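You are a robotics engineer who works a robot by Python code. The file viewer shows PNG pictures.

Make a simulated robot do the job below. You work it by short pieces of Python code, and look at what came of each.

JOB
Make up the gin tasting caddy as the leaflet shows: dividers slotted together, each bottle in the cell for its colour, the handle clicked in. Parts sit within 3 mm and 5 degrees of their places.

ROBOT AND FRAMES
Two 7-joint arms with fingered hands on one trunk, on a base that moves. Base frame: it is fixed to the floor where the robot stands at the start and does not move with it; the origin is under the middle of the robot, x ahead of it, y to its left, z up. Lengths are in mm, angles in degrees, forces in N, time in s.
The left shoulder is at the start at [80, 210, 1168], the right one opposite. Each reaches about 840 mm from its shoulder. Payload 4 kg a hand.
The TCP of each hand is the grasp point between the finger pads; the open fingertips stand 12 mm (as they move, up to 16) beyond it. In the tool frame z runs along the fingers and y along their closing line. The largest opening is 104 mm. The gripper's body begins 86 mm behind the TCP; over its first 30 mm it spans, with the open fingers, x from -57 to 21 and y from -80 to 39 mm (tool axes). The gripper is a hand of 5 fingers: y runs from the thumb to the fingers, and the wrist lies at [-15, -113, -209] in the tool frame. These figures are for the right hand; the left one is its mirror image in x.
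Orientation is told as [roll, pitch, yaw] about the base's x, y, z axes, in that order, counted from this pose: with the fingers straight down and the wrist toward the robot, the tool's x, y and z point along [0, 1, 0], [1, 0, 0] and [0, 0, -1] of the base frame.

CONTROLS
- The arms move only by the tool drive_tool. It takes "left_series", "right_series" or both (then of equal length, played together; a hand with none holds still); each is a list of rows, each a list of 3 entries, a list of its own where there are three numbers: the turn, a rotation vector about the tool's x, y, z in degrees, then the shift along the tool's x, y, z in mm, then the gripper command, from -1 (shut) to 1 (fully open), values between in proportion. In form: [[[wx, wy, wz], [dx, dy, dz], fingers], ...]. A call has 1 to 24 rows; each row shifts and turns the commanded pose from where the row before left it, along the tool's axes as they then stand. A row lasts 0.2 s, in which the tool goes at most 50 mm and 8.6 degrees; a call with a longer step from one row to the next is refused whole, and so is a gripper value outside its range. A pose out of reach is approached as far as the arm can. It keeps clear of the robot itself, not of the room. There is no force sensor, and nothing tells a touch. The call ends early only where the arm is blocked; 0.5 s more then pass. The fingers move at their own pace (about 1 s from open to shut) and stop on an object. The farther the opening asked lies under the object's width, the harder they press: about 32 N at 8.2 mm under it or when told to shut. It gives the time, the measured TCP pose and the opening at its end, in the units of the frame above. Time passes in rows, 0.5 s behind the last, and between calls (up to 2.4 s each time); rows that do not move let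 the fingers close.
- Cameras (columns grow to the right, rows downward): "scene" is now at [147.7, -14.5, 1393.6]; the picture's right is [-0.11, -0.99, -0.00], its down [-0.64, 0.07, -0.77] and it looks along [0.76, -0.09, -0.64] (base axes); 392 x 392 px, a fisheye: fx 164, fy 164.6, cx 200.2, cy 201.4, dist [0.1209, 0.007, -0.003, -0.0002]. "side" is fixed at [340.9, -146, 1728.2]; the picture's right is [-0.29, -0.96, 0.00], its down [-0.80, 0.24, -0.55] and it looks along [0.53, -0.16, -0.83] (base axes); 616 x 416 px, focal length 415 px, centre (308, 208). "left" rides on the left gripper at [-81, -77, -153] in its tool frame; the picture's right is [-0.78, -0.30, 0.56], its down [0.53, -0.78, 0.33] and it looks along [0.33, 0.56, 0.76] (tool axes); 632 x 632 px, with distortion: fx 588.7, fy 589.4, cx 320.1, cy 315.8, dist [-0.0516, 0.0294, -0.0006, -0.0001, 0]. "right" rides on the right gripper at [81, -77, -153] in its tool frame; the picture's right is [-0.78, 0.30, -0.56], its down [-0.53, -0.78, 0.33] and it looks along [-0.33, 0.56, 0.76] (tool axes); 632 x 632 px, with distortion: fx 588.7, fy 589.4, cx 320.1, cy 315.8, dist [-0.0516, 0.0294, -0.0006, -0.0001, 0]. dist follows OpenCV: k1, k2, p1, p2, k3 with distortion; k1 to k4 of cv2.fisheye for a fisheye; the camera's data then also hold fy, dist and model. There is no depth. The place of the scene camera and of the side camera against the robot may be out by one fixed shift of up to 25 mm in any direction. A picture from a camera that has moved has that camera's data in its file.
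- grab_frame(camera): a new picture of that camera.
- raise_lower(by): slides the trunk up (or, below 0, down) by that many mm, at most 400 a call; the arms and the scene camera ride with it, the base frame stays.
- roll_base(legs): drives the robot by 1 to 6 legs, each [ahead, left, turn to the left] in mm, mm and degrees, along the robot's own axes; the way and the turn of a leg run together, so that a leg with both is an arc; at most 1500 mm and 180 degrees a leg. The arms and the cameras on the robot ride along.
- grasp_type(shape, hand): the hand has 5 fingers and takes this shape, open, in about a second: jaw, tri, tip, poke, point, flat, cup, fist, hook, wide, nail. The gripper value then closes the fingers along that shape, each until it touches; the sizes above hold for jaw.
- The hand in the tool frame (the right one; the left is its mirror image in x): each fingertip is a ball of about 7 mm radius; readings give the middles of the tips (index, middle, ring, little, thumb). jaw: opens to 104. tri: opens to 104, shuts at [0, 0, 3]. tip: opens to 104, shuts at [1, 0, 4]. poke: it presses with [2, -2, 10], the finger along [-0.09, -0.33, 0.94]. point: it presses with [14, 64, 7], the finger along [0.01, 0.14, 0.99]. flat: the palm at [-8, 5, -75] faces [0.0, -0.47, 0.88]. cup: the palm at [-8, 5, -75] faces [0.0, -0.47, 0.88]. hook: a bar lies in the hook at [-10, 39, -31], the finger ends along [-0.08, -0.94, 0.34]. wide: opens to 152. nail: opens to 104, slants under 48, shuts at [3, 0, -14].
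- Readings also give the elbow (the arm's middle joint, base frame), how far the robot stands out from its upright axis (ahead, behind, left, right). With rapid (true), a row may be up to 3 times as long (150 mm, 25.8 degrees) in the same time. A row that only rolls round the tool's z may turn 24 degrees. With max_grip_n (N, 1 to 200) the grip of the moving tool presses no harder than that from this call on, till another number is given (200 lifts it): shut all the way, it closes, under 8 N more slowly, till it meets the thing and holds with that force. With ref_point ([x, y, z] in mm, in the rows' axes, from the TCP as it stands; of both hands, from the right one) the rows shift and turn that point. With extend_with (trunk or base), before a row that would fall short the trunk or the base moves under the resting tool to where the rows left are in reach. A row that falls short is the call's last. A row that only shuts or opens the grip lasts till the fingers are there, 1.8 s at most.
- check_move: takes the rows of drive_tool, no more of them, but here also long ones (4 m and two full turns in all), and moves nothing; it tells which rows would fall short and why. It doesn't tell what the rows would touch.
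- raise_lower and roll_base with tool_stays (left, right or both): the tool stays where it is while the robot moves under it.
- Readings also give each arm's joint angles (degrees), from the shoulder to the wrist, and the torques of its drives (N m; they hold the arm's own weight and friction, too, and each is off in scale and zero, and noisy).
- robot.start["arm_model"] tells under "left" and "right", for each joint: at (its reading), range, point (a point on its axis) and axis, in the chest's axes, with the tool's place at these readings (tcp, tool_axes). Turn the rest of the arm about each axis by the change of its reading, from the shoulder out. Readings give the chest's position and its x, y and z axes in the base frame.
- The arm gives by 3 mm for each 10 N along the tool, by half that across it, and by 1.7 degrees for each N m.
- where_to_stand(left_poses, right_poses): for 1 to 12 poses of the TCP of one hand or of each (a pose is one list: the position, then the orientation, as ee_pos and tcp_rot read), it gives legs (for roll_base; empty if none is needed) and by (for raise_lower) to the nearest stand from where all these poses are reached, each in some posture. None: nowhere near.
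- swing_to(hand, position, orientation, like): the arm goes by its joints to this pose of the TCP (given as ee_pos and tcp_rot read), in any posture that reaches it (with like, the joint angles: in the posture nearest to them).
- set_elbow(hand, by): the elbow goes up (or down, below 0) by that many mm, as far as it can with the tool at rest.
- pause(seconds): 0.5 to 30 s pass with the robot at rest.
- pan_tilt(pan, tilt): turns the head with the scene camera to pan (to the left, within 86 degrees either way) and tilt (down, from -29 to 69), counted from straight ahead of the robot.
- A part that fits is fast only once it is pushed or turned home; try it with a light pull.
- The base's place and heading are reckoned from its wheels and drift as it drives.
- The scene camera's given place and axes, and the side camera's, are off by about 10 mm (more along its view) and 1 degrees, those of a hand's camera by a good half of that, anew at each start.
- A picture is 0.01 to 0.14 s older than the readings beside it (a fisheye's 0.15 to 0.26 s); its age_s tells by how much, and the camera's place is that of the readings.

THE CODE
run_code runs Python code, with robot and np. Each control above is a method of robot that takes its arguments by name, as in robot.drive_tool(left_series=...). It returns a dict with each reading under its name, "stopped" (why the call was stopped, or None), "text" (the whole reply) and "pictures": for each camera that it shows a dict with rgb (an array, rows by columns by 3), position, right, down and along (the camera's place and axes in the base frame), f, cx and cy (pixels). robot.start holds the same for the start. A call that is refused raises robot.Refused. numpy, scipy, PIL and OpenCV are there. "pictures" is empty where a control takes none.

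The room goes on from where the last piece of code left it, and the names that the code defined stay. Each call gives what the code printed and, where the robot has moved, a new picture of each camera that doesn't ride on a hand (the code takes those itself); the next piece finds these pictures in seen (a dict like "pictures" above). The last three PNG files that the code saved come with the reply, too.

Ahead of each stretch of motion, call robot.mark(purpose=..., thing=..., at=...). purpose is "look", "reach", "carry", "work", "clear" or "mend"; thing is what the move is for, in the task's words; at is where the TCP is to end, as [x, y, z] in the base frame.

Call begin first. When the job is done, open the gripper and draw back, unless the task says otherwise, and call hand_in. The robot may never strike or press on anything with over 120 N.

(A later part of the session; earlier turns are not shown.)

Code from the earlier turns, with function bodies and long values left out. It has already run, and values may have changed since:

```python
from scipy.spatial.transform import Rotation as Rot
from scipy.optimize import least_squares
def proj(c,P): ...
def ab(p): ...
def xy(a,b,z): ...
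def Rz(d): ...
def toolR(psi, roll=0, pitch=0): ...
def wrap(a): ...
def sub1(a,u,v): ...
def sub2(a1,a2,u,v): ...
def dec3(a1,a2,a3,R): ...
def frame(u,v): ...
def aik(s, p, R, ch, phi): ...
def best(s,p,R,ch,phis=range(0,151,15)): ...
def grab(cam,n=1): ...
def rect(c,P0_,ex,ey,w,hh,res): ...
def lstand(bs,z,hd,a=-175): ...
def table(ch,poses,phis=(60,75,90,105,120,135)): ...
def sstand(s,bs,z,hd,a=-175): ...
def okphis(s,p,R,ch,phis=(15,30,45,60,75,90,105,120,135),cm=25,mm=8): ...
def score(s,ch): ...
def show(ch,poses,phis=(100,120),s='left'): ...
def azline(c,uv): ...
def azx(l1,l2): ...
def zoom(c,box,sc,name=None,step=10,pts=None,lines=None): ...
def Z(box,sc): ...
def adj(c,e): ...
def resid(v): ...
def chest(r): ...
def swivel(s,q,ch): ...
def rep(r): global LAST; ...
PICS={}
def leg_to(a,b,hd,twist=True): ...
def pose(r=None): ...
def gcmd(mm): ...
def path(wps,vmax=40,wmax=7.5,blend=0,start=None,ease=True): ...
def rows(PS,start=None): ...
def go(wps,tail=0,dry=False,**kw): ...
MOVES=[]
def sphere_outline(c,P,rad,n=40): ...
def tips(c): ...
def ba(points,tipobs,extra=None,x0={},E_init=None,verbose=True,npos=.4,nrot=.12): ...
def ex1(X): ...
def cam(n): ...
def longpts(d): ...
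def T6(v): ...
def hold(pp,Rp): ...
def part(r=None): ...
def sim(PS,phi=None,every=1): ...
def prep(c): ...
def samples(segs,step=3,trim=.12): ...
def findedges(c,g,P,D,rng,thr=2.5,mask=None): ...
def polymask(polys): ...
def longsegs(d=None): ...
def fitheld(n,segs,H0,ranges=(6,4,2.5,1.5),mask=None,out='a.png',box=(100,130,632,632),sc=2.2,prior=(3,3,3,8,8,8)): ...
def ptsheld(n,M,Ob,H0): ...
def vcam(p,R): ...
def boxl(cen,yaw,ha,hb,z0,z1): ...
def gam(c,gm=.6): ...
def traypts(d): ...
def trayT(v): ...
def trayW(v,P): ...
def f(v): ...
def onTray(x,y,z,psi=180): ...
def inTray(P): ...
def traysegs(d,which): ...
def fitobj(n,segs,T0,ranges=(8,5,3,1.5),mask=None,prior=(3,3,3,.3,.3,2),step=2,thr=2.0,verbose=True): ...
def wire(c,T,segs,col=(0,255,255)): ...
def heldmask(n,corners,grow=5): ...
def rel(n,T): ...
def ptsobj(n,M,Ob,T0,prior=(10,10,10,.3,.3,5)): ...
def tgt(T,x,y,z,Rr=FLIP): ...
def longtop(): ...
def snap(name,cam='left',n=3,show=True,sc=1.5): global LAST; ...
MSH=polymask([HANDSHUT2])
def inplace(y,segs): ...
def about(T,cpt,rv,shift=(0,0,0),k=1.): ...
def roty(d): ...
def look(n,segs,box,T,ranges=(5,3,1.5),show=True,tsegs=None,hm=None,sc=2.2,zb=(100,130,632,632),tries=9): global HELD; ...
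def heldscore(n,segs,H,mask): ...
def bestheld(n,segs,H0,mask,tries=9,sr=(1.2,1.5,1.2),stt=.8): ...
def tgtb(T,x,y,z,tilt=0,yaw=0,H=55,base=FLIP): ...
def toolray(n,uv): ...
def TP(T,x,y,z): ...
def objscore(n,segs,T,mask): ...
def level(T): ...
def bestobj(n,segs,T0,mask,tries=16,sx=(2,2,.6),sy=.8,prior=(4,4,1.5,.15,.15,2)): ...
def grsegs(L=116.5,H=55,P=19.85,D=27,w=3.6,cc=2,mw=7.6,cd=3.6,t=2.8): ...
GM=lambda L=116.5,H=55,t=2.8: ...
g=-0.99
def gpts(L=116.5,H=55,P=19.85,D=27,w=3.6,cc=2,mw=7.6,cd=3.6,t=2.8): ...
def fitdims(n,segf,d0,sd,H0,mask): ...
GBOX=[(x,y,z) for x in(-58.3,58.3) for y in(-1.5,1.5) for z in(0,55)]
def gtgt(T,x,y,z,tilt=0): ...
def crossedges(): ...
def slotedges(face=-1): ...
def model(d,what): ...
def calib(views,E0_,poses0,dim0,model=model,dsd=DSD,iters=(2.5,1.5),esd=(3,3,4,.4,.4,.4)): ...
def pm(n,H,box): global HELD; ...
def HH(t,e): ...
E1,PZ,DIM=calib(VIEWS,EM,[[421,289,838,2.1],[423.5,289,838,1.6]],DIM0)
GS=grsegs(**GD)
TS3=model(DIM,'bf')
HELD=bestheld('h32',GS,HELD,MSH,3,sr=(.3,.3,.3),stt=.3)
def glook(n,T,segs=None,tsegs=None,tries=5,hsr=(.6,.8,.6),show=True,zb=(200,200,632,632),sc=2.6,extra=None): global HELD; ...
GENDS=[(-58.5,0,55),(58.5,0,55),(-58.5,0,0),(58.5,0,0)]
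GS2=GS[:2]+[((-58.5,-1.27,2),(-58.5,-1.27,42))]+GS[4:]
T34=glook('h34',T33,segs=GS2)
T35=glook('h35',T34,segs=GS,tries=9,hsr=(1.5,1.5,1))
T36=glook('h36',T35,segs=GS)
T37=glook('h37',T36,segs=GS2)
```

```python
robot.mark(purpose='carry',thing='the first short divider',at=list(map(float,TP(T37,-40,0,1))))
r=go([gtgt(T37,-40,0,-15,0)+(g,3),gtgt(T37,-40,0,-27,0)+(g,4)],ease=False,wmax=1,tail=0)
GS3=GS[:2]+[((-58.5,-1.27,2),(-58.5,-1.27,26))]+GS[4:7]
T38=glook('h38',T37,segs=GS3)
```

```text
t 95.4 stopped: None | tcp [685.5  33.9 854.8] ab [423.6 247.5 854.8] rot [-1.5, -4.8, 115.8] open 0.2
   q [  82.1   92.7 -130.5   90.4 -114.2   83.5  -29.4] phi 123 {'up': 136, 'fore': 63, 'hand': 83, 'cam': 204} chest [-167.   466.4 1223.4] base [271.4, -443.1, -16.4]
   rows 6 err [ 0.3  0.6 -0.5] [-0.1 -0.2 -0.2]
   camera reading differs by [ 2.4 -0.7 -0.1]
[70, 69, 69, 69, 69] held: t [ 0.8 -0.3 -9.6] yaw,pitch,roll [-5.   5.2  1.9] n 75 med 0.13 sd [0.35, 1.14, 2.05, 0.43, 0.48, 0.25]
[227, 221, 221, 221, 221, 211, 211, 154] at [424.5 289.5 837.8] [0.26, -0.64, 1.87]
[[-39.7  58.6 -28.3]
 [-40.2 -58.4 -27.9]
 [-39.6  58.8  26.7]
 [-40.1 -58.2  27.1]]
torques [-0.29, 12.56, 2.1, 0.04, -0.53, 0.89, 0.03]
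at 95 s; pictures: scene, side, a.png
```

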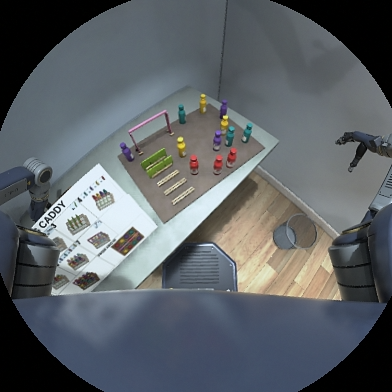

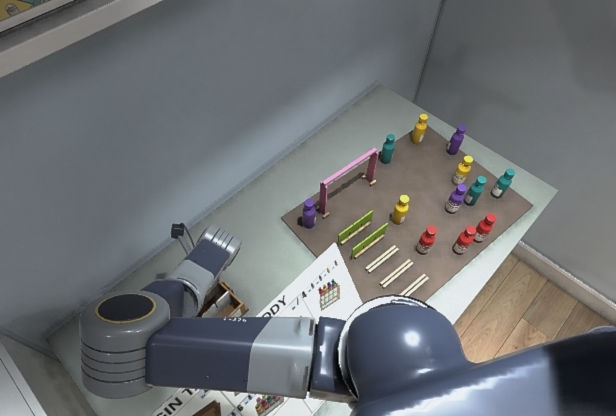

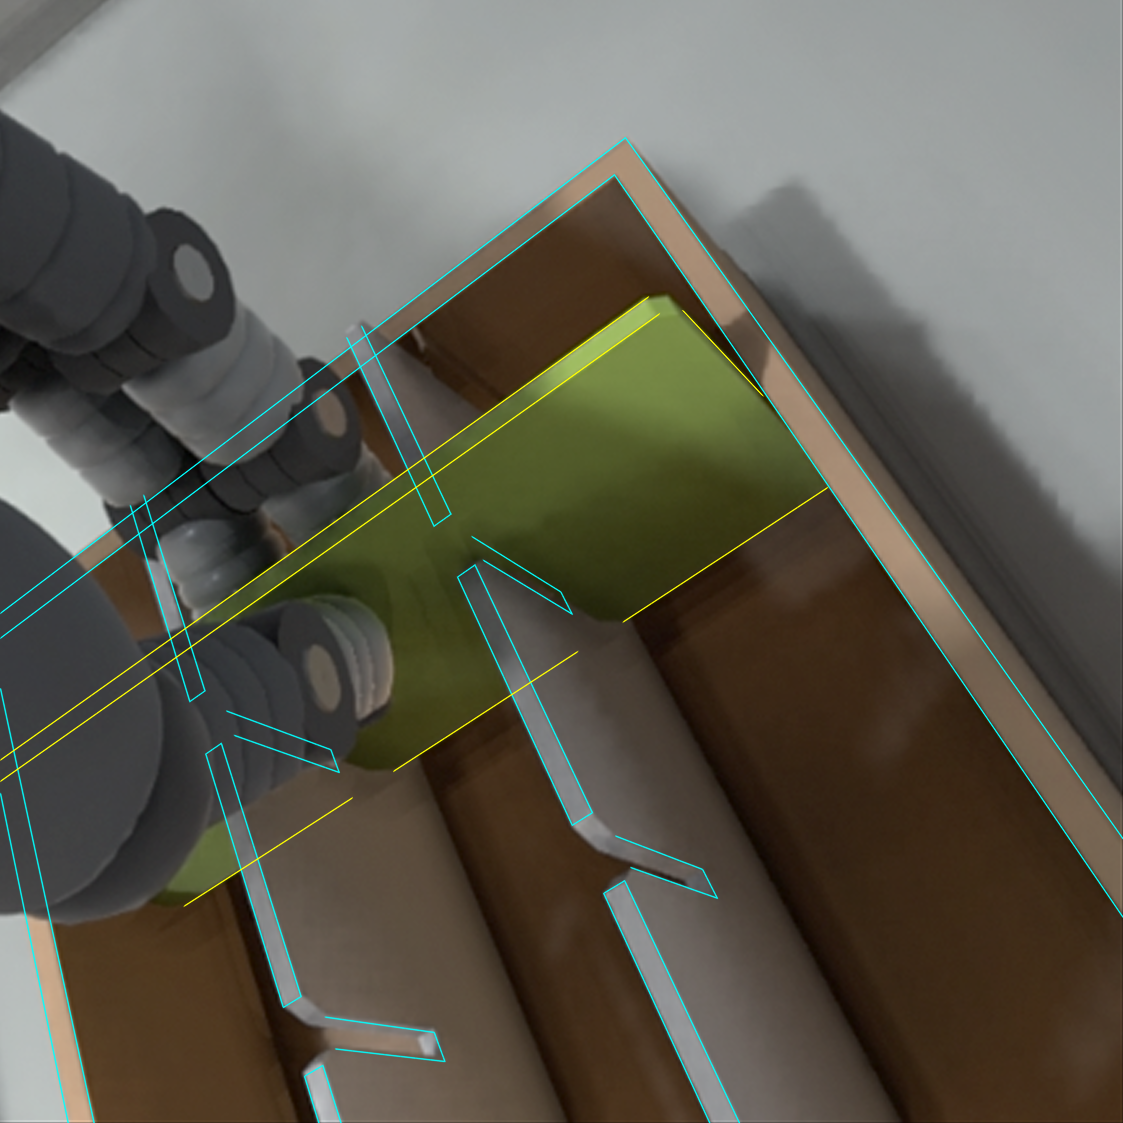

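```python
p,R=pose()
r=go([(p+[0,0,-19],R,g,6)],ease=False,tail=0); print(r['left_joint torques'],r['left_fingertips'])
T39=glook('h39',T38,segs=GS3[:2]+[((-58.5,-1.27,2),(-58.5,-1.27,9))],tries=1)
```

```text
t 96.7 stopped: None | tcp [686.   31.5 838.5] ab [422.9 249.8 838.5] rot [-1.6, -5.1, 115.8] open 0.2
   q [  82.2   88.8 -130.1   88.2 -117.4   84.   -29.3] phi 120 {'up': 118, 'fore': 54, 'hand': 85, 'cam': 209} chest [-166.9  466.6 1224.3] base [271.4, -443.1, -16.4]
   rows 4 err [-0.7 -2.1  2.8] [ 0.3  0.1 -0. ]
[-0.38, 10.53, 2.01, 0.14, -0.08, 0.26, 0.1] [[-9.2, 7.1, 4.3], [7.5, 4.9, 3.4], [24.7, -5.3, -65.0], [37.6, -5.8, -69.9], [-0.5, -7.3, 2.7]]
[38] held: t [ 0.8 -0.2 -9.8] yaw,pitch,roll [-7.   4.1  4.9] n 40 med 0.13 sd [0.48, 1.43, 2.56, 2.68, 2.41, 1.62]
[187, 176, 175, 175, 175, 174, 153, 151] at [423.3 289.2 836.4] [-0.46, -0.0, 1.85]
[[-40.9  56.4 -45.6]
 [-37.2 -60.4 -41. ]
 [-40.3  58.6   9.4]
 [-36.5 -58.2  13.9]]
torques [-0.38, 10.53, 2.01, 0.14, -0.08, 0.26, 0.1]
at 97 s; pictures: scene, side, a.png
```

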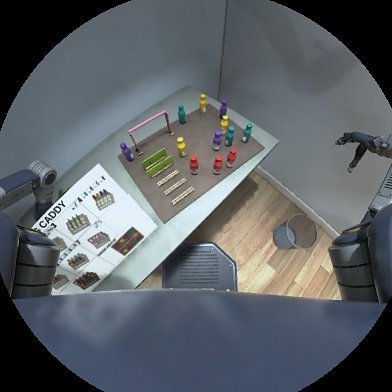

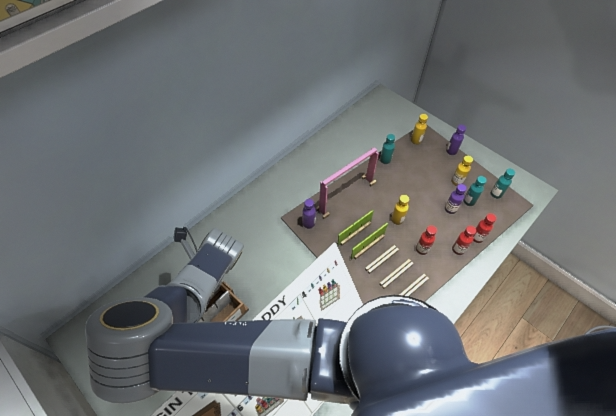

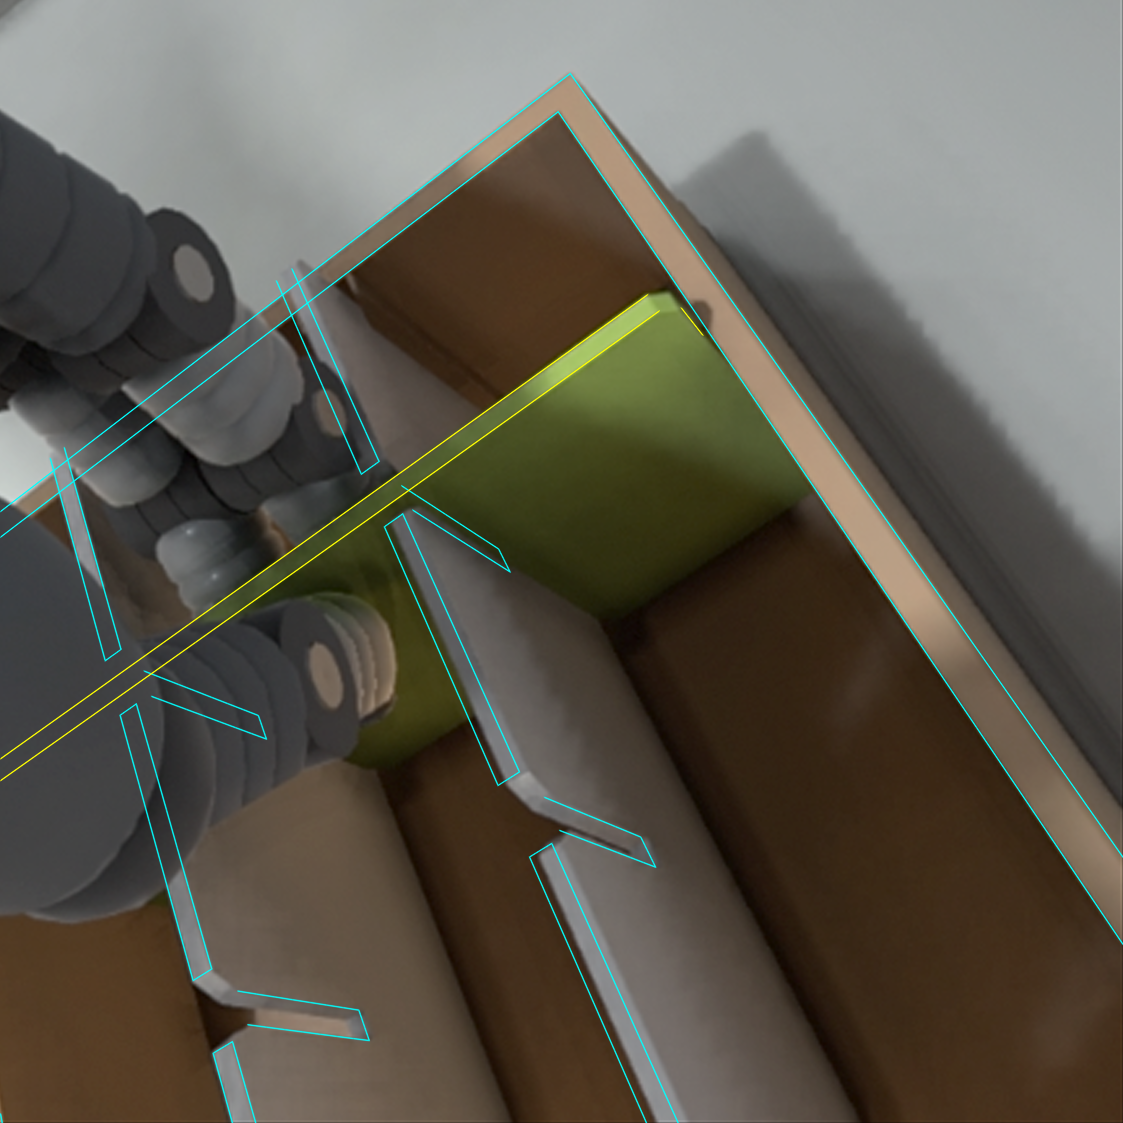

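```python
robot.mark(purpose='clear',thing='the first short divider',at=list(map(float,xy(420,320,915))))
p,R=pose()
r=robot.drive_tool(left_series=rows([(p+[0,0,2],R,gcmd(14)),(p+[0,0,2],R,gcmd(14)),(p+[0,0,2],R,gcmd(14))])); rep(r)
p,R=pose()
r=go([(p+[0,0,35],R,gcmd(18),18),(xy(420,315,915),toolR(96),gcmd(20))],blend=.6,tail=1)
def grtop(x): return [((x+s*1.27,-56.5,9.7),(x+s*1.27,56.5,9.7)) for s in(-1,1)]
MTRI=polymask([[(0,232),(70,192),(150,202),(250,250),(280,280),(320,310),(355,380),(345,415),(300,435),(260,440),(270,470),(320,455),(375,460),(375,530),(290,575),(240,595),(40,575),(30,632),(0,632)]])
snap('h40',show=False); T40=bestobj('h40',TS3,level(T38),MTRI,tries=8,prior=(3,3,1,.03,.03,1)); c=cam('h40')
zoom(gam(PICS['h40'],.7),(150,150,632,632),2.4,'a.png',lines=wire(c,T40,TS3)+wire(c,T40,grtop(-40),(255,255,0)))
```

```text
t 97.7 stopped: None | tcp [685.7  31.2 838. ] ab [422.5 250.  838. ] rot [-1.5, -4.9, 115.8] open 13.0
   q [  82.2   88.9 -130.1   88.4 -117.3   84.   -29.2] phi 120 {'up': 117, 'fore': 53, 'hand': 84, 'cam': 208} chest [-167.3  467.  1222.7] base [271.4, -443.1, -16.4]
t 99.3 stopped: None | tcp [715.6 -26.3 912.9] ab [420.8 314.8 912.9] rot [0.2, -0.1, 125.2] open 19.9
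   q [  77.8   96.1 -117.8   90.  -100.3   95.5  -25.9] phi 115 {'up': 145, 'fore': 110, 'hand': 98, 'cam': 214} chest [-167.1  466.8 1222.7] base [271.4, -443.1, -16.4]
   rows 6 err [ 0.5  0.6 -2.1] [-0.   0.2  0.2]
[462, 462, 462, 462, 462, 279, 236, 235] at [425.  288.8 838.5] [-0.58, -0.56, 1.95]
at 99 s; pictures: scene, side, a.png
```

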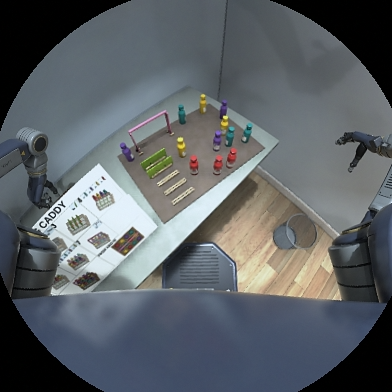

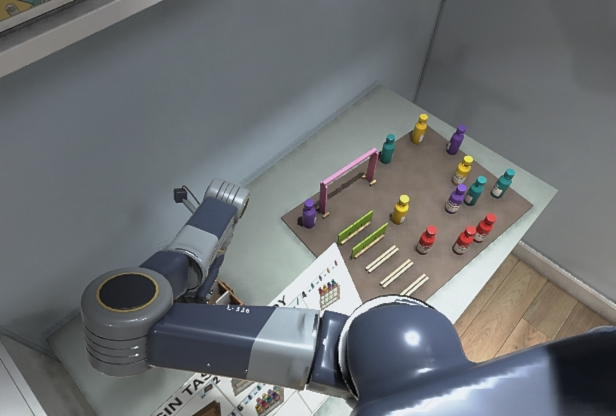

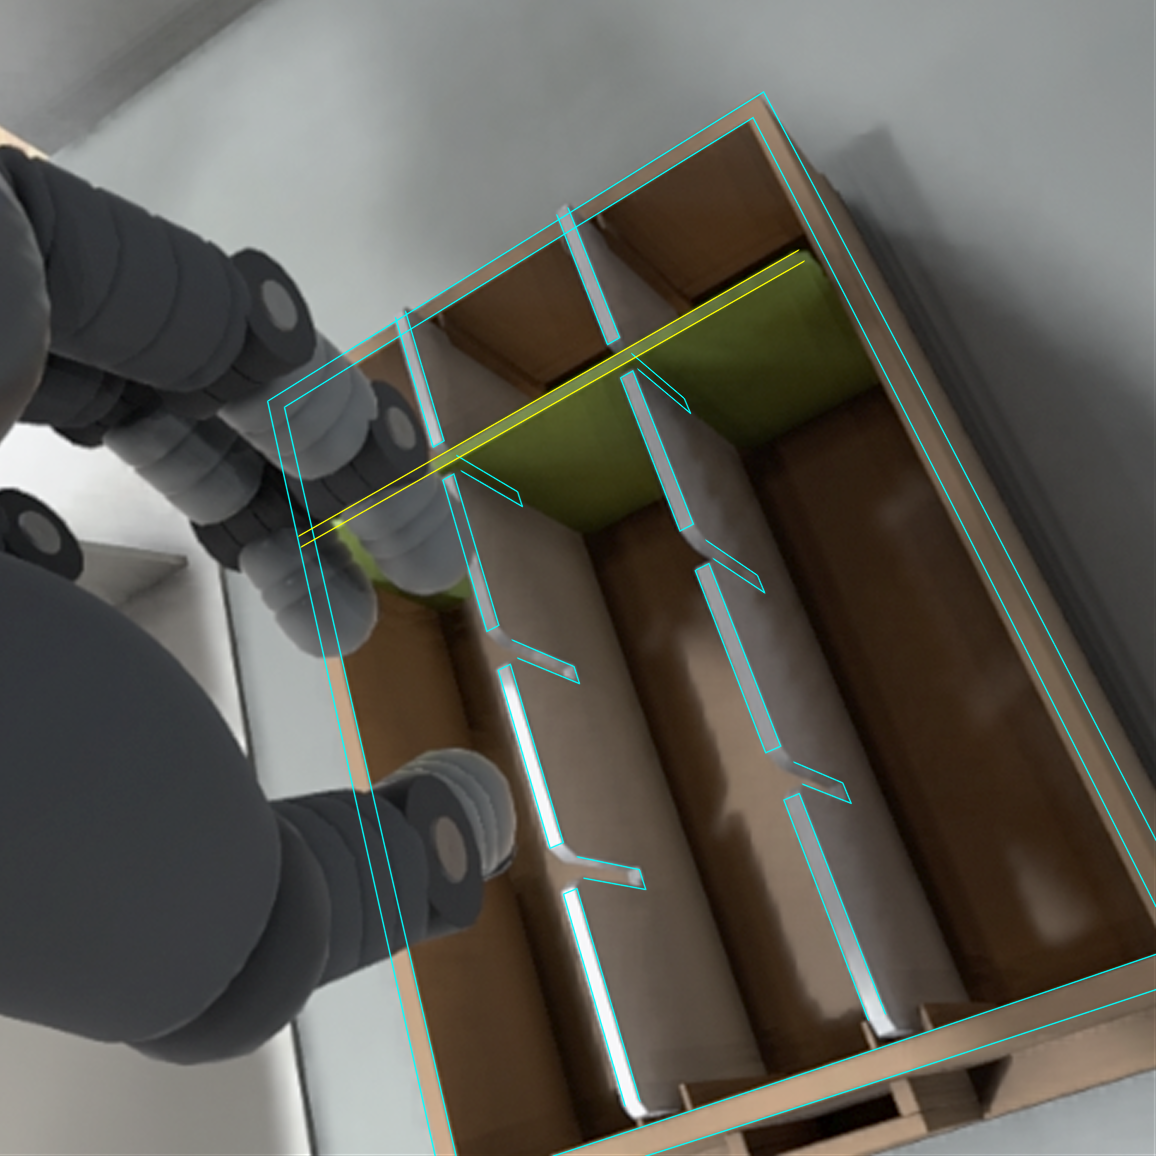

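```python
robot.mark(purpose='reach',thing='the second short divider',at=list(map(float,xy(267,697,836))))
g=gcmd(20)
W=[(xy(405,490,942),toolR(125),g),(xy(345,630,950),toolR(155),g),(xy(285,690,930),toolR(170),g),(xy(270,697,888),toolR(173),g,24)]
r=go(W,blend=.8,vmax=42,tail=1)
snap('h41',show=False)
TG=bestobj('h41',GS[:4],(toolR(173),xy(267,697,844)),MTRI,tries=12,sx=(2,2,.4),sy=.4,prior=(3,3,.7,.2,.1,1)); c=cam('h41')
zoom(gam(PICS['h41'],.7),(200,250,632,632),2.6,'a.png',lines=wire(c,TG,GS))
```

```text
t 102.8 stopped: None | tcp [ 770.8 -432.2  890.3] ab [272.3 696.5 890.3] rot [-0.1, 0.1, -158.0] open 19.9
   q [  28.9   84.  -108.7   58.7  -51.5   86.8   61.8] phi 104 {'up': 94, 'fore': 90, 'hand': 127, 'cam': 91} chest [-165.7  468.4 1225.9] base [271.4, -443.1, -16.4]
   rows 15 err [1.7 1.5 2.3] [ 0.1 -0.1  0. ]
[80, 80, 79, 59, 58, 58, 57, 56] at [266.9 699.  843.6] [-180.0, -0.0, -7.2]
at 103 s; pictures: scene, side, a.png
```

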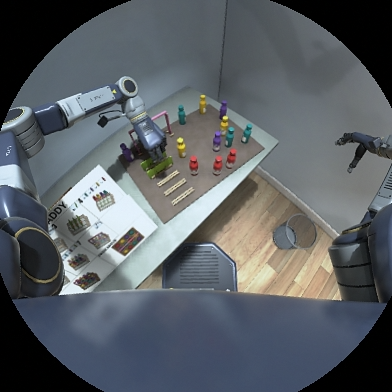

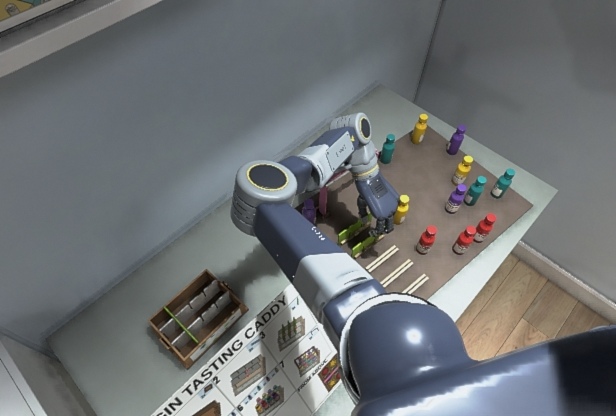

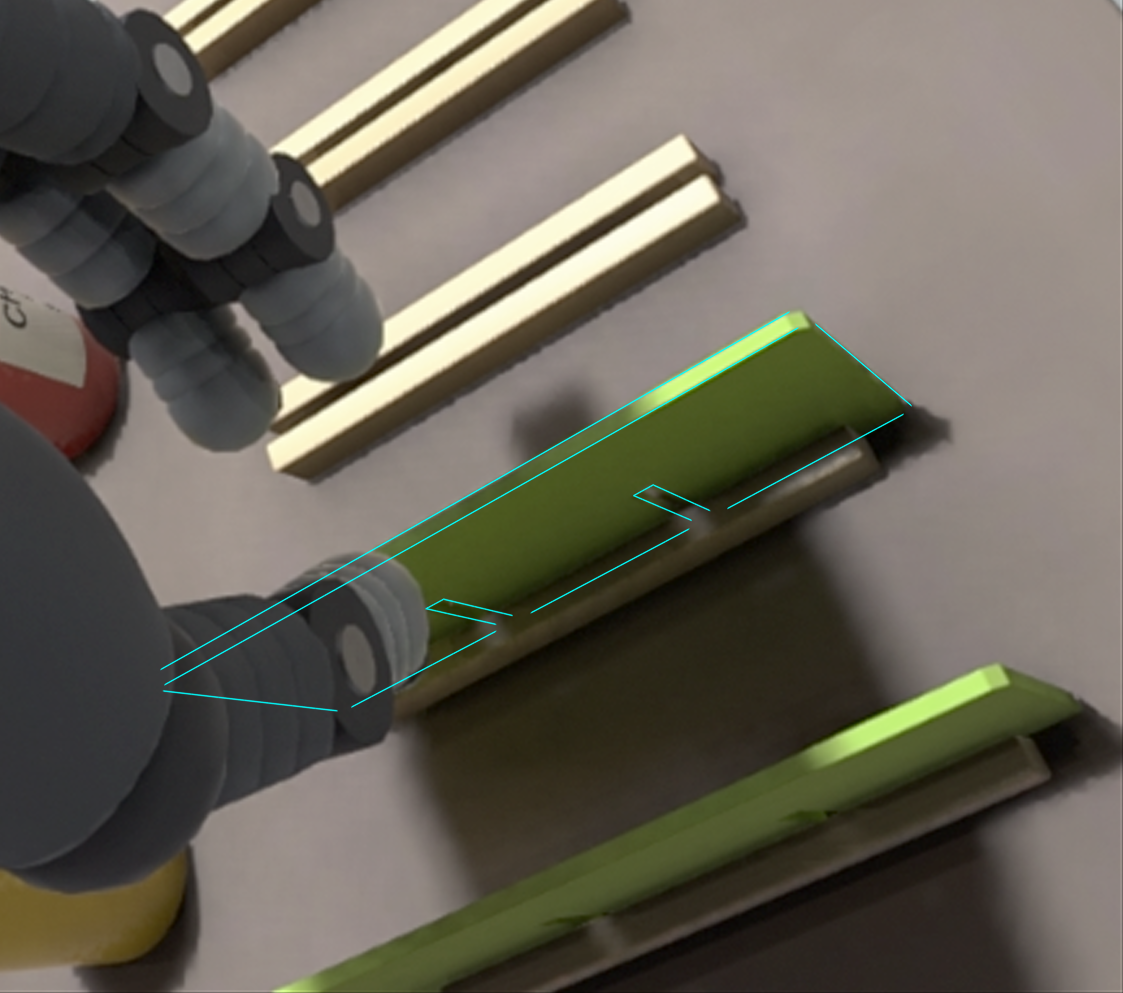

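```python
def pickgreen(TG):
    global HELD
    Rg=toolR(173); G=TG[1]+Rg@np.array([0,1,7.])
    r=go([(G+[0,0,25],Rg,gcmd(20),16),(G,Rg,gcmd(16),12)],ease=False,tail=0)
    r=robot.drive_tool(left_series=[[[0,0,0],[0,0,0],-.99]],max_grip_n=14); rep(r); print(r['left_fingertips'])
    p,R=pose(); t=R.T@(TG[1]-p); print('in hand',t); HELD=HH([t[0]+.7,-1,t[2]-1],[-4.6,3.3,.4]); return p,R
def carrygreen(p,R,x,T):
    g=-.99
    W=[(p+[0,0,22],R,g,9),(p+[0,0,75],R,g,28),hold(xy(345,635,965),toolR(148))+(g,),hold(xy(412,480,945),toolR(112))+(g,),gtgt(T,x+35,0,30)+(g,),gtgt(T,x,0,19)+(g,16)]
    return go(W,blend=.6,vmax=40,tail=2)
p,R=pickgreen(TG); g=-.99
robot.mark(purpose='carry',thing='the second short divider',at=list(map(float,TP(T40,0,0,2))))
TT=trayT([423.8,289,837.6,1.7])
r=carrygreen(p,R,0,TT)
TS4=TS3+grtop(-40)
T42=glook('h42',TT,tsegs=TS4,tries=9,hsr=(1,1.5,1))
```

```text
t 103.9 stopped: None | tcp [ 765.6 -438.   835.9] ab [264.9 699.1 835.9] rot [0.2, -0.1, -158.1] open 16.9
   q [  26.2   77.6 -110.8   53.5  -53.6   83.1   58.2] phi 103 {'up': 66, 'fore': 58, 'hand': 139, 'cam': 103} chest [-165.6  468.6 1225.9] base [271.4, -443.1, -16.4]
   rows 4 err [-0.8 -0.6 -0.7] [-0.2  0.  -0.1]
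t 105.0 stopped: None | tcp [ 765.4 -438.   836.2] ab [264.7 699.  836.2] rot [0.2, -0.1, -158.1] open 0.2
   q [  26.2   77.6 -110.8   53.6  -53.6   83.1   58.2] phi 103 {'up': 66, 'fore': 57, 'hand': 139, 'cam': 103} chest [-165.7  468.5 1225.9] base [271.4, -443.1, -16.4]
[[-8.0, 4.8, 3.2], [9.4, 5.3, 3.9], [25.3, -7.3, -57.6], [35.8, -7.8, -64.2], [0.8, -8.4, 3.1]]
in hand [-0.2 -2.1 -7.4]
t 109.8 stopped: None | tcp [702.2  -2.7 905. ] ab [420.5 287.6 905. ] rot [0.0, -3.4, 116.3] open 0.2
   q [  78.3   99.9 -126.1   93.7 -104.1   87.7  -29.8] phi 123 {'up': 163, 'fore': 95, 'hand': 89, 'cam': 202} chest [-166.9  466.6 1224.5] base [271.4, -443.1, -16.4]
   rows 23 err [-3.4 -2.   1.7] [0.  0.2 0.2]
   camera reading differs by [1.9 0.8 1.1]
[104, 104, 103, 99, 99, 88, 78, 76, 58] held: t [ -0.9  -2.  -11.8] yaw,pitch,roll [-1.3  3.5 -0.5] n 115 med 0.14 sd [0.07, 0.2, 0.37, 0.09, 0.13, 0.1]
[288, 288, 287, 287, 287, 287, 287, 277] at [423.3 289.7 837.2] [-0.58, -0.0, 1.85]
[[  4.2  57.6  26.1]
 [ -2.4 -59.2  23.8]
 [  4.   56.6  81.1]
 [ -2.6 -60.2  78.8]]
torques [-0.73, 12.4, 2.81, -0.42, -0.39, 1.0, 0.08]
at 110 s; pictures: scene, side, a.png
```

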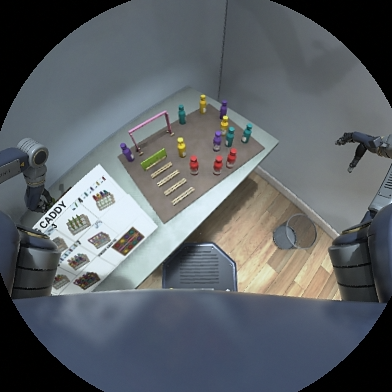

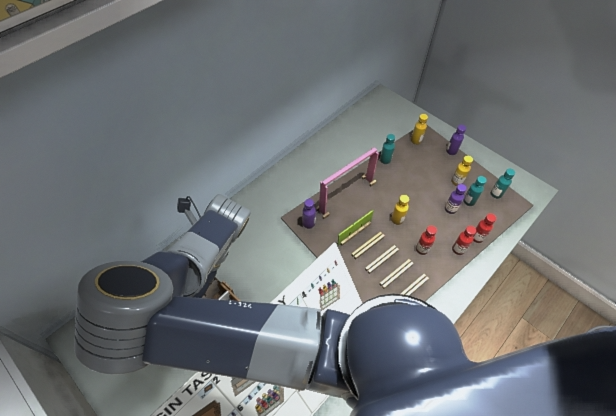

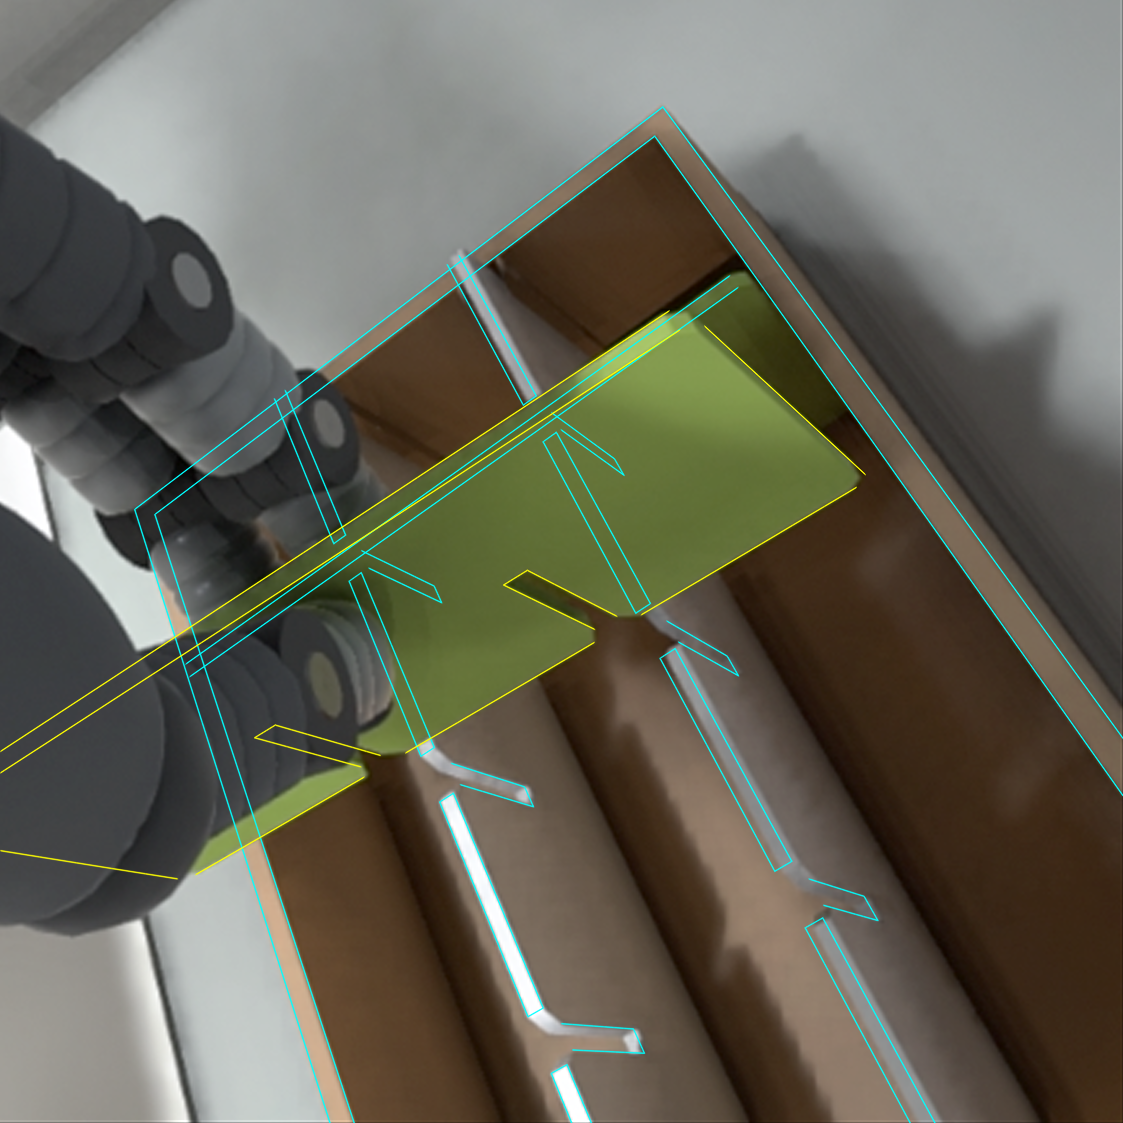

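```python
def rob(e,s=.5): return np.sign(e)*np.sqrt(np.log1p((e/s)**2))
def fitobj(n,segs,T0,ranges=(8,5,3,1.5),mask=None,prior=(3,3,3,.3,.3,2),step=2,thr=2.0,verbose=True):
    c=cam(n); g=prep(PICS[n]); P,D,I=samples(segs,step); v=np.zeros(6)
    def TT(v): return T0[0]@Rot.from_rotvec(np.radians(v[3:])).as_matrix(),T0[1]+T0[0]@v[:3]
    def Wd(v,P): R,t=TT(v); return P@R.T+t
    for rg in ranges:
        m,nn,ok=findedges(c,g,Wd(v,P),D@TT(v)[0].T,rg,mask=mask,thr=thr)
        s=least_squares(lambda v:np.r_[rob(((proj(c,Wd(v,P[ok]))-m[ok])*nn[ok]).sum(1),max(.5,rg/3)),3*v/np.array(prior)],v,max_nfev=20); v=s.x
    if verbose: print('fit d',np.round(v,2).tolist(),'n',ok.sum())
    return TT(v)
def fitplay(n,T,mask,keys=('yb','yf','xb','xf'),extra=[]):
    c=cam(n); g=prep(PICS[n]); S0=model(DIM,'bf')+extra; cnt=[max(int(np.linalg.norm(np.subtract(b,a))/2),1) for a,b in S0]; idx=np.repeat(np.arange(len(S0)),cnt); tt=np.concatenate([np.linspace(0,1,k+2)[1:-1] for k in cnt])
    def PD(v):
        d=dict(DIM); d.update({k:DIM[k]+x for k,x in zip(keys,v[4:])}); S=np.array(model(d,'bf')+extra,float); A,B=S[:,0],S[:,1]; R=Rz(v[3])@T[0]; t=T[1]+v[:3]
        return (A[idx]+(B-A)[idx]*tt[:,None])@R.T+t,((B-A)/np.linalg.norm(B-A,axis=1)[:,None])[idx]@R.T,(R,t),d
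    v=np.zeros(4+len(keys))
    for rg in (4,3,2,1.5):
        P,D,_,_=PD(v); m,nn,ok=findedges(c,g,P,D,rg,mask=mask,thr=2)
        v=least_squares(lambda v:np.r_[rob(((proj(c,PD(v)[0][ok])-m[ok])*nn[ok]).sum(1),max(.5,rg/3)),v/np.r_[1,1,.5,.3,[.5]*len(keys)]],v,max_nfev=20).x
    _,_,T2,d=PD(v); print(ab(T2[1]),round(np.degrees(np.arctan2(T2[0][1,0],T2[0][0,0]))+61,2),{k:round(float(d[k]),2) for k in keys}); return T2,d
_,d40=fitplay('h40',trayT([424.3,289,837.8,1.8]),MTRI)
T42,d42=fitplay('h42',trayT([423.3,289.5,837.6,1.8]),MSH|heldmask('h42',GBOX)); print(rel('h42',T42)(GENDS))
c=cam('h42'); zoom(gam(PICS['h42'],.7),(250,220,632,632),2.8,'a.png',lines=wire(c,T42,model(d42,'bf')))
```

```text
[423.7 288.7 837.3] 1.79 {'yb': 20.73, 'yf': -20.13, 'xb': -0.16, 'xf': -0.46}
[423.4 290.5 837.9] 1.8 {'yb': 20.76, 'yf': -20.13, 'xb': 0.06, 'xf': -0.38}
[[  3.3  57.9  24.8]
 [ -3.2 -59.   23.7]
 [  3.2  57.3  79.8]
 [ -3.3 -59.5  78.7]]
at 110 s; pictures: a.png
```

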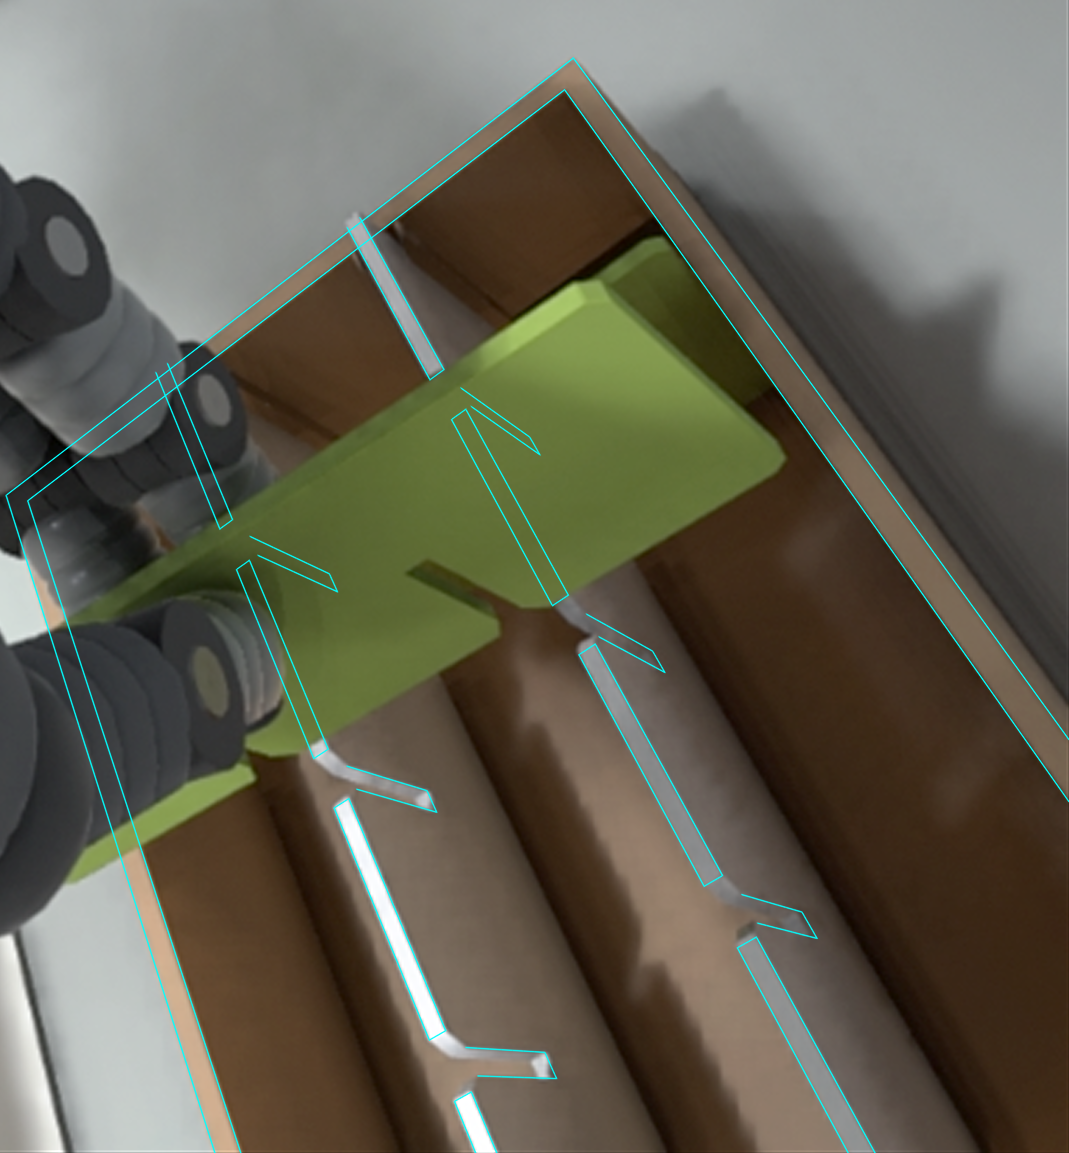

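```python
DIM.update(yb=20.7,yf=-20.15,xb=0,xf=-.4); TS3=model(DIM,'bf'); TS4=TS3+grtop(-40)
r=go([gtgt(T42,-.2,0,15,-2)+(g,5),gtgt(T42,-.2,0,4.5,-2)+(g,4)],ease=False,wmax=2,tail=2)
T43=glook('h43',T42,tsegs=TS3)
```

```text
t 111.4 stopped: None | tcp [704.6  -0.7 884.4] ab [423.6 287.  884.4] rot [2.2, -3.6, 119.6] open 0.2
   q [  76.    96.2 -127.3   87.7 -102.2   88.5  -30.6] phi 123 {'up': 148, 'fore': 96, 'hand': 103, 'cam': 217} chest [-166.9  466.6 1224.5] base [271.4, -443.1, -16.4]
   rows 7 err [-0.5  0.3 -1.4] [ 0.3 -0.2  0.2]
   camera reading differs by [ 1.5  1.9 -0. ]
[99, 99, 99, 99, 99] held: t [ -1.   -2.  -11.7] yaw,pitch,roll [-1.3  3.5 -0.4] n 109 med 0.14 sd [0.07, 0.2, 0.37, 0.1, 0.13, 0.1]
[259, 259, 259, 259, 259, 258, 206, 154] at [424.1 288.8 837.6] [0.01, 0.01, 1.88]
[[  0.3  58.7   1.6]
 [  0.5 -58.2   5.2]
 [  0.3  60.4  56.5]
 [  0.6 -56.5  60.1]]
torques [-0.34, 12.26, 2.1, -0.66, -0.46, 0.88, 0.16]
at 111 s; pictures: scene, side, a.png
```

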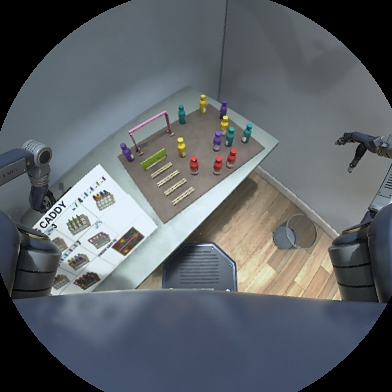

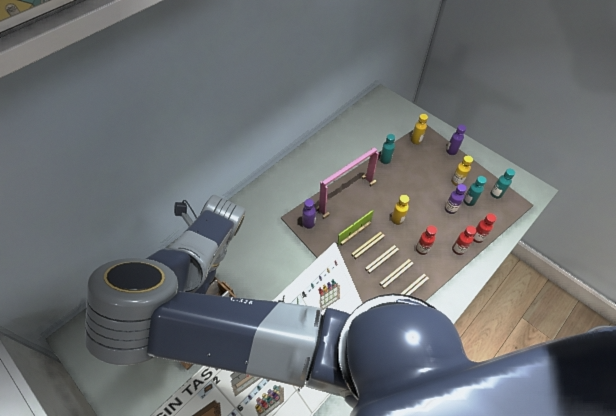

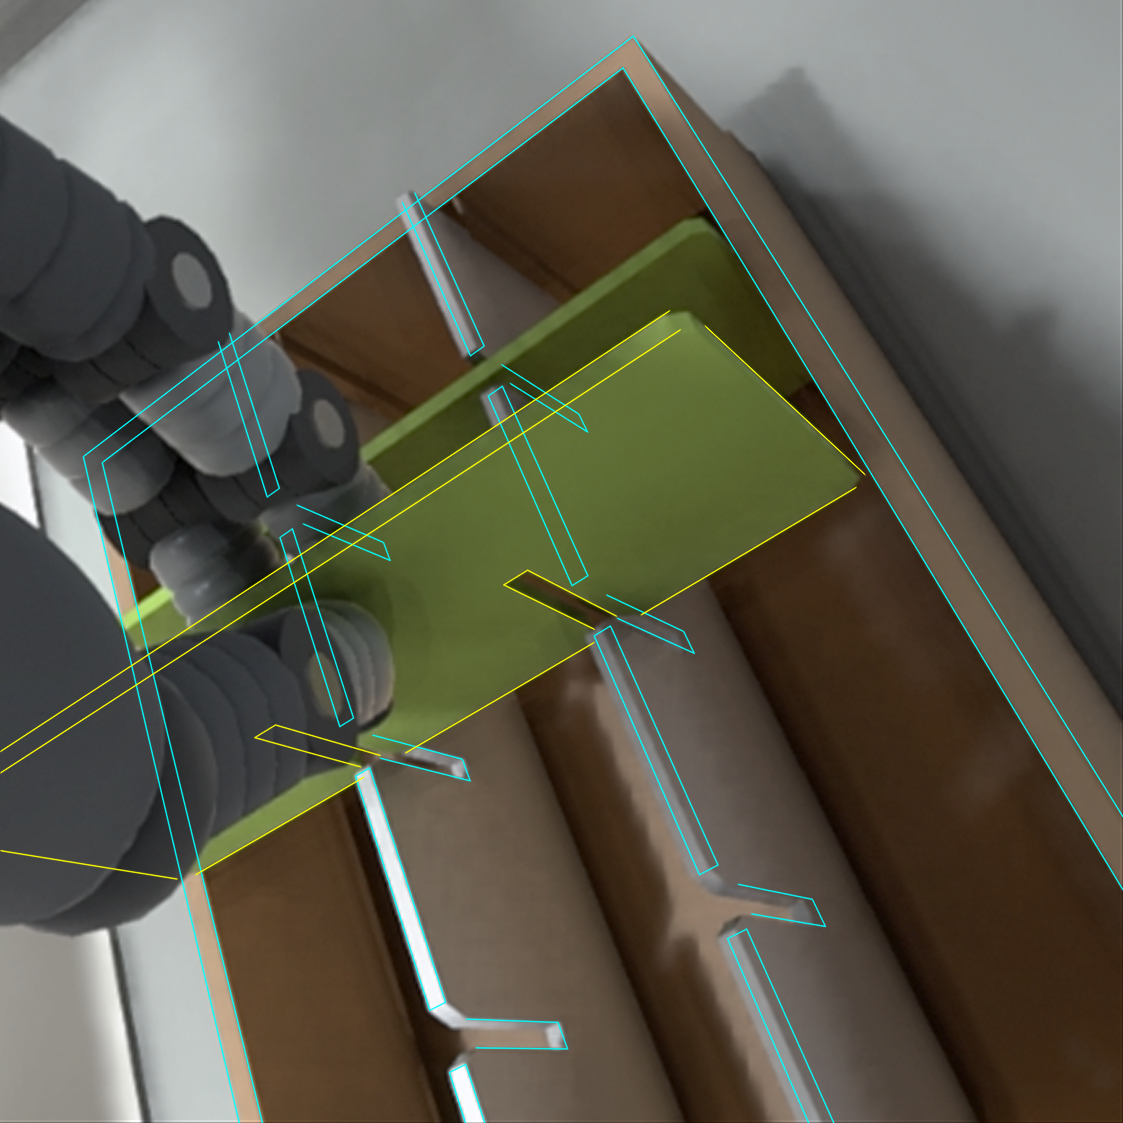

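```python
r=go([gtgt(T43,0,-.3,2.2,-1.8)+(g,1.5),gtgt(T43,0,-.2,.2,-1.8)+(g,1.5),gtgt(T43,0,.25,-.8,-.9)+(g,1),gtgt(T43,0,.15,-6,0)+(g,2.5)],ease=False,wmax=1,tail=0)
T44=glook('h44',T43,segs=GS2,tsegs=TS3)
```

```text
t 112.9 stopped: None | tcp [703.8   1.4 876.7] ab [423.9 284.8 876.7] rot [0.5, -3.3, 119.5] open 0.2
   q [  76.5   95.6 -128.1   88.7 -104.2   87.   -28.2] phi 123 {'up': 146, 'fore': 89, 'hand': 99, 'cam': 213} chest [-166.4  466.7 1224.5] base [271.4, -443.1, -16.4]
   rows 6 err [-0.1  1.5  1.7] [-0.2 -0.1 -0. ]
   camera reading differs by [1.9 1.3 0.7]
[92, 92, 92, 89, 58] held: t [ -1.6  -0.9 -10.1] yaw,pitch,roll [-2.4  3.8  4. ] n 102 med 0.15 sd [0.08, 0.21, 0.38, 0.1, 0.19, 0.13]
[226, 226, 226, 225, 218, 218, 218, 216] at [423.3 288.9 837.7] [0.0, 0.0, 1.78]
[[ -3.2  57.7  -9.9]
 [ -0.8 -59.   -1. ]
 [ -3.8  61.8  44.9]
 [ -1.4 -54.8  53.9]]
torques [0.13, 10.51, 1.77, 1.1, 0.73, 0.86, 0.03]
at 113 s; pictures: scene, side, a.png
```

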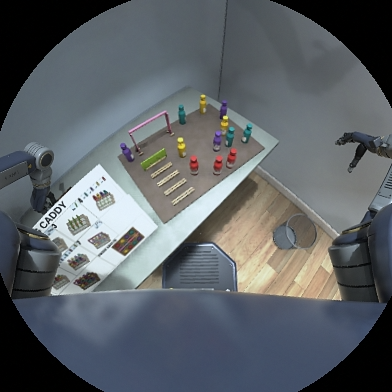

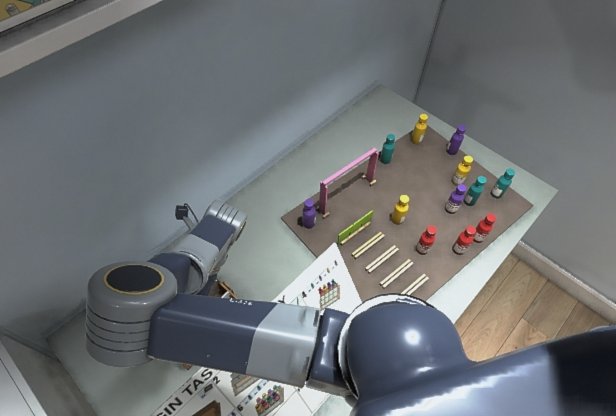

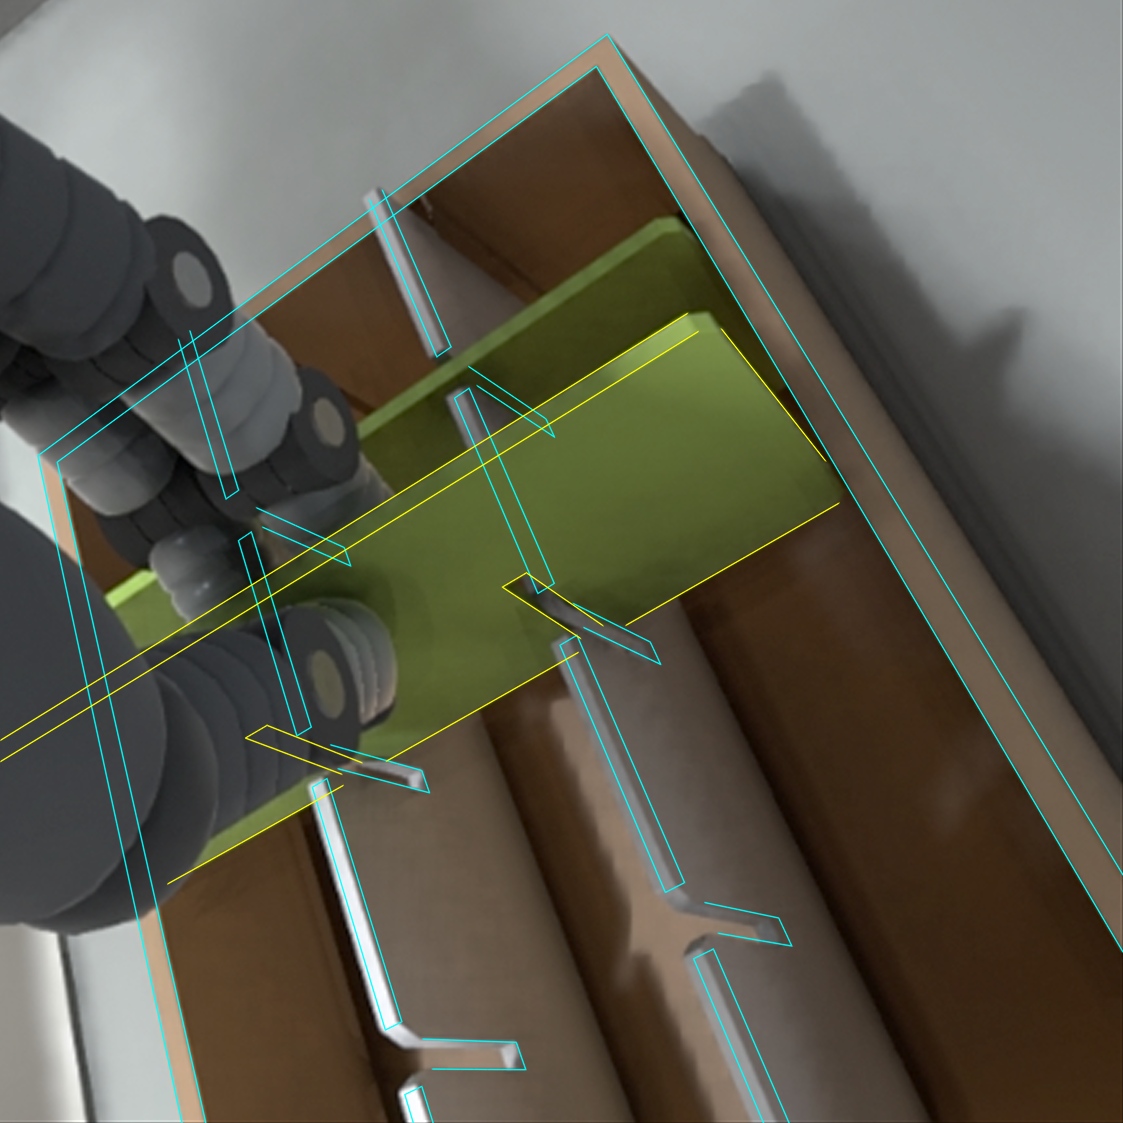

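```python
robot.mark(purpose='mend',thing='the second short divider',at=list(map(float,TP(T44,0,0,44))))
CMDL=MOVES[-1][2][-1][:2]
HELD=HH([-1.,-2.,-11.7],[-1.3,3.5,-.4])
r=go([gtgt(T43,0,.7,1.2,.5)+(g,3),gtgt(T43,0,1.0,-.3,2.5)+(g,1.5)],ease=False,wmax=1,tail=1,start=CMDL) if False else None
PS=path([gtgt(T43,0,.7,1.2,.5)+(g,3),gtgt(T43,0,1.0,-.3,2.5)+(g,1.5)],ease=False,wmax=1,start=CMDL)
r=robot.drive_tool(left_series=rows(PS,start=CMDL)+[[[0,0,0],[0,0,0],g]]); rep(r)
DIM.update(yb=19.9,yf=-20.2); TS3=model(DIM,'bf')
T45=glook('h45',T43,segs=GS,tsegs=TS3,tries=7)
```

```text
t 114.5 stopped: None | tcp [701.8  -0.6 880.5] ab [421.1 285.6 880.5] rot [-1.8, -3.3, 119.6] open 0.2
   q [  77.2   96.4 -128.3   91.4 -105.6   86.4  -25. ] phi 123 {'up': 150, 'fore': 83, 'hand': 89, 'cam': 203} chest [-167.   466.5 1224.5] base [271.4, -443.1, -16.4]
   camera reading differs by [1.6 0.7 1. ]
[110, 110, 110, 110, 110, 110, 110] held: t [ -1.   -1.8 -11.4] yaw,pitch,roll [-2.2  3.7 -0.1] n 119 med 0.11 sd [0.07, 0.19, 0.34, 0.09, 0.12, 0.08]
[337, 337, 337, 337, 337, 337, 337, 337] at [423.2 288.8 837.7] [0.01, -0.0, 1.68]
[[ -1.4  60.    1.8]
 [  0.8 -56.9  -2.4]
 [ -1.8  58.   56.8]
 [  0.3 -58.9  52.6]]
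torques [-0.26, 12.95, 2.62, -0.26, -0.36, 0.92, 0.04]
at 115 s; pictures: scene, side, a.png
```

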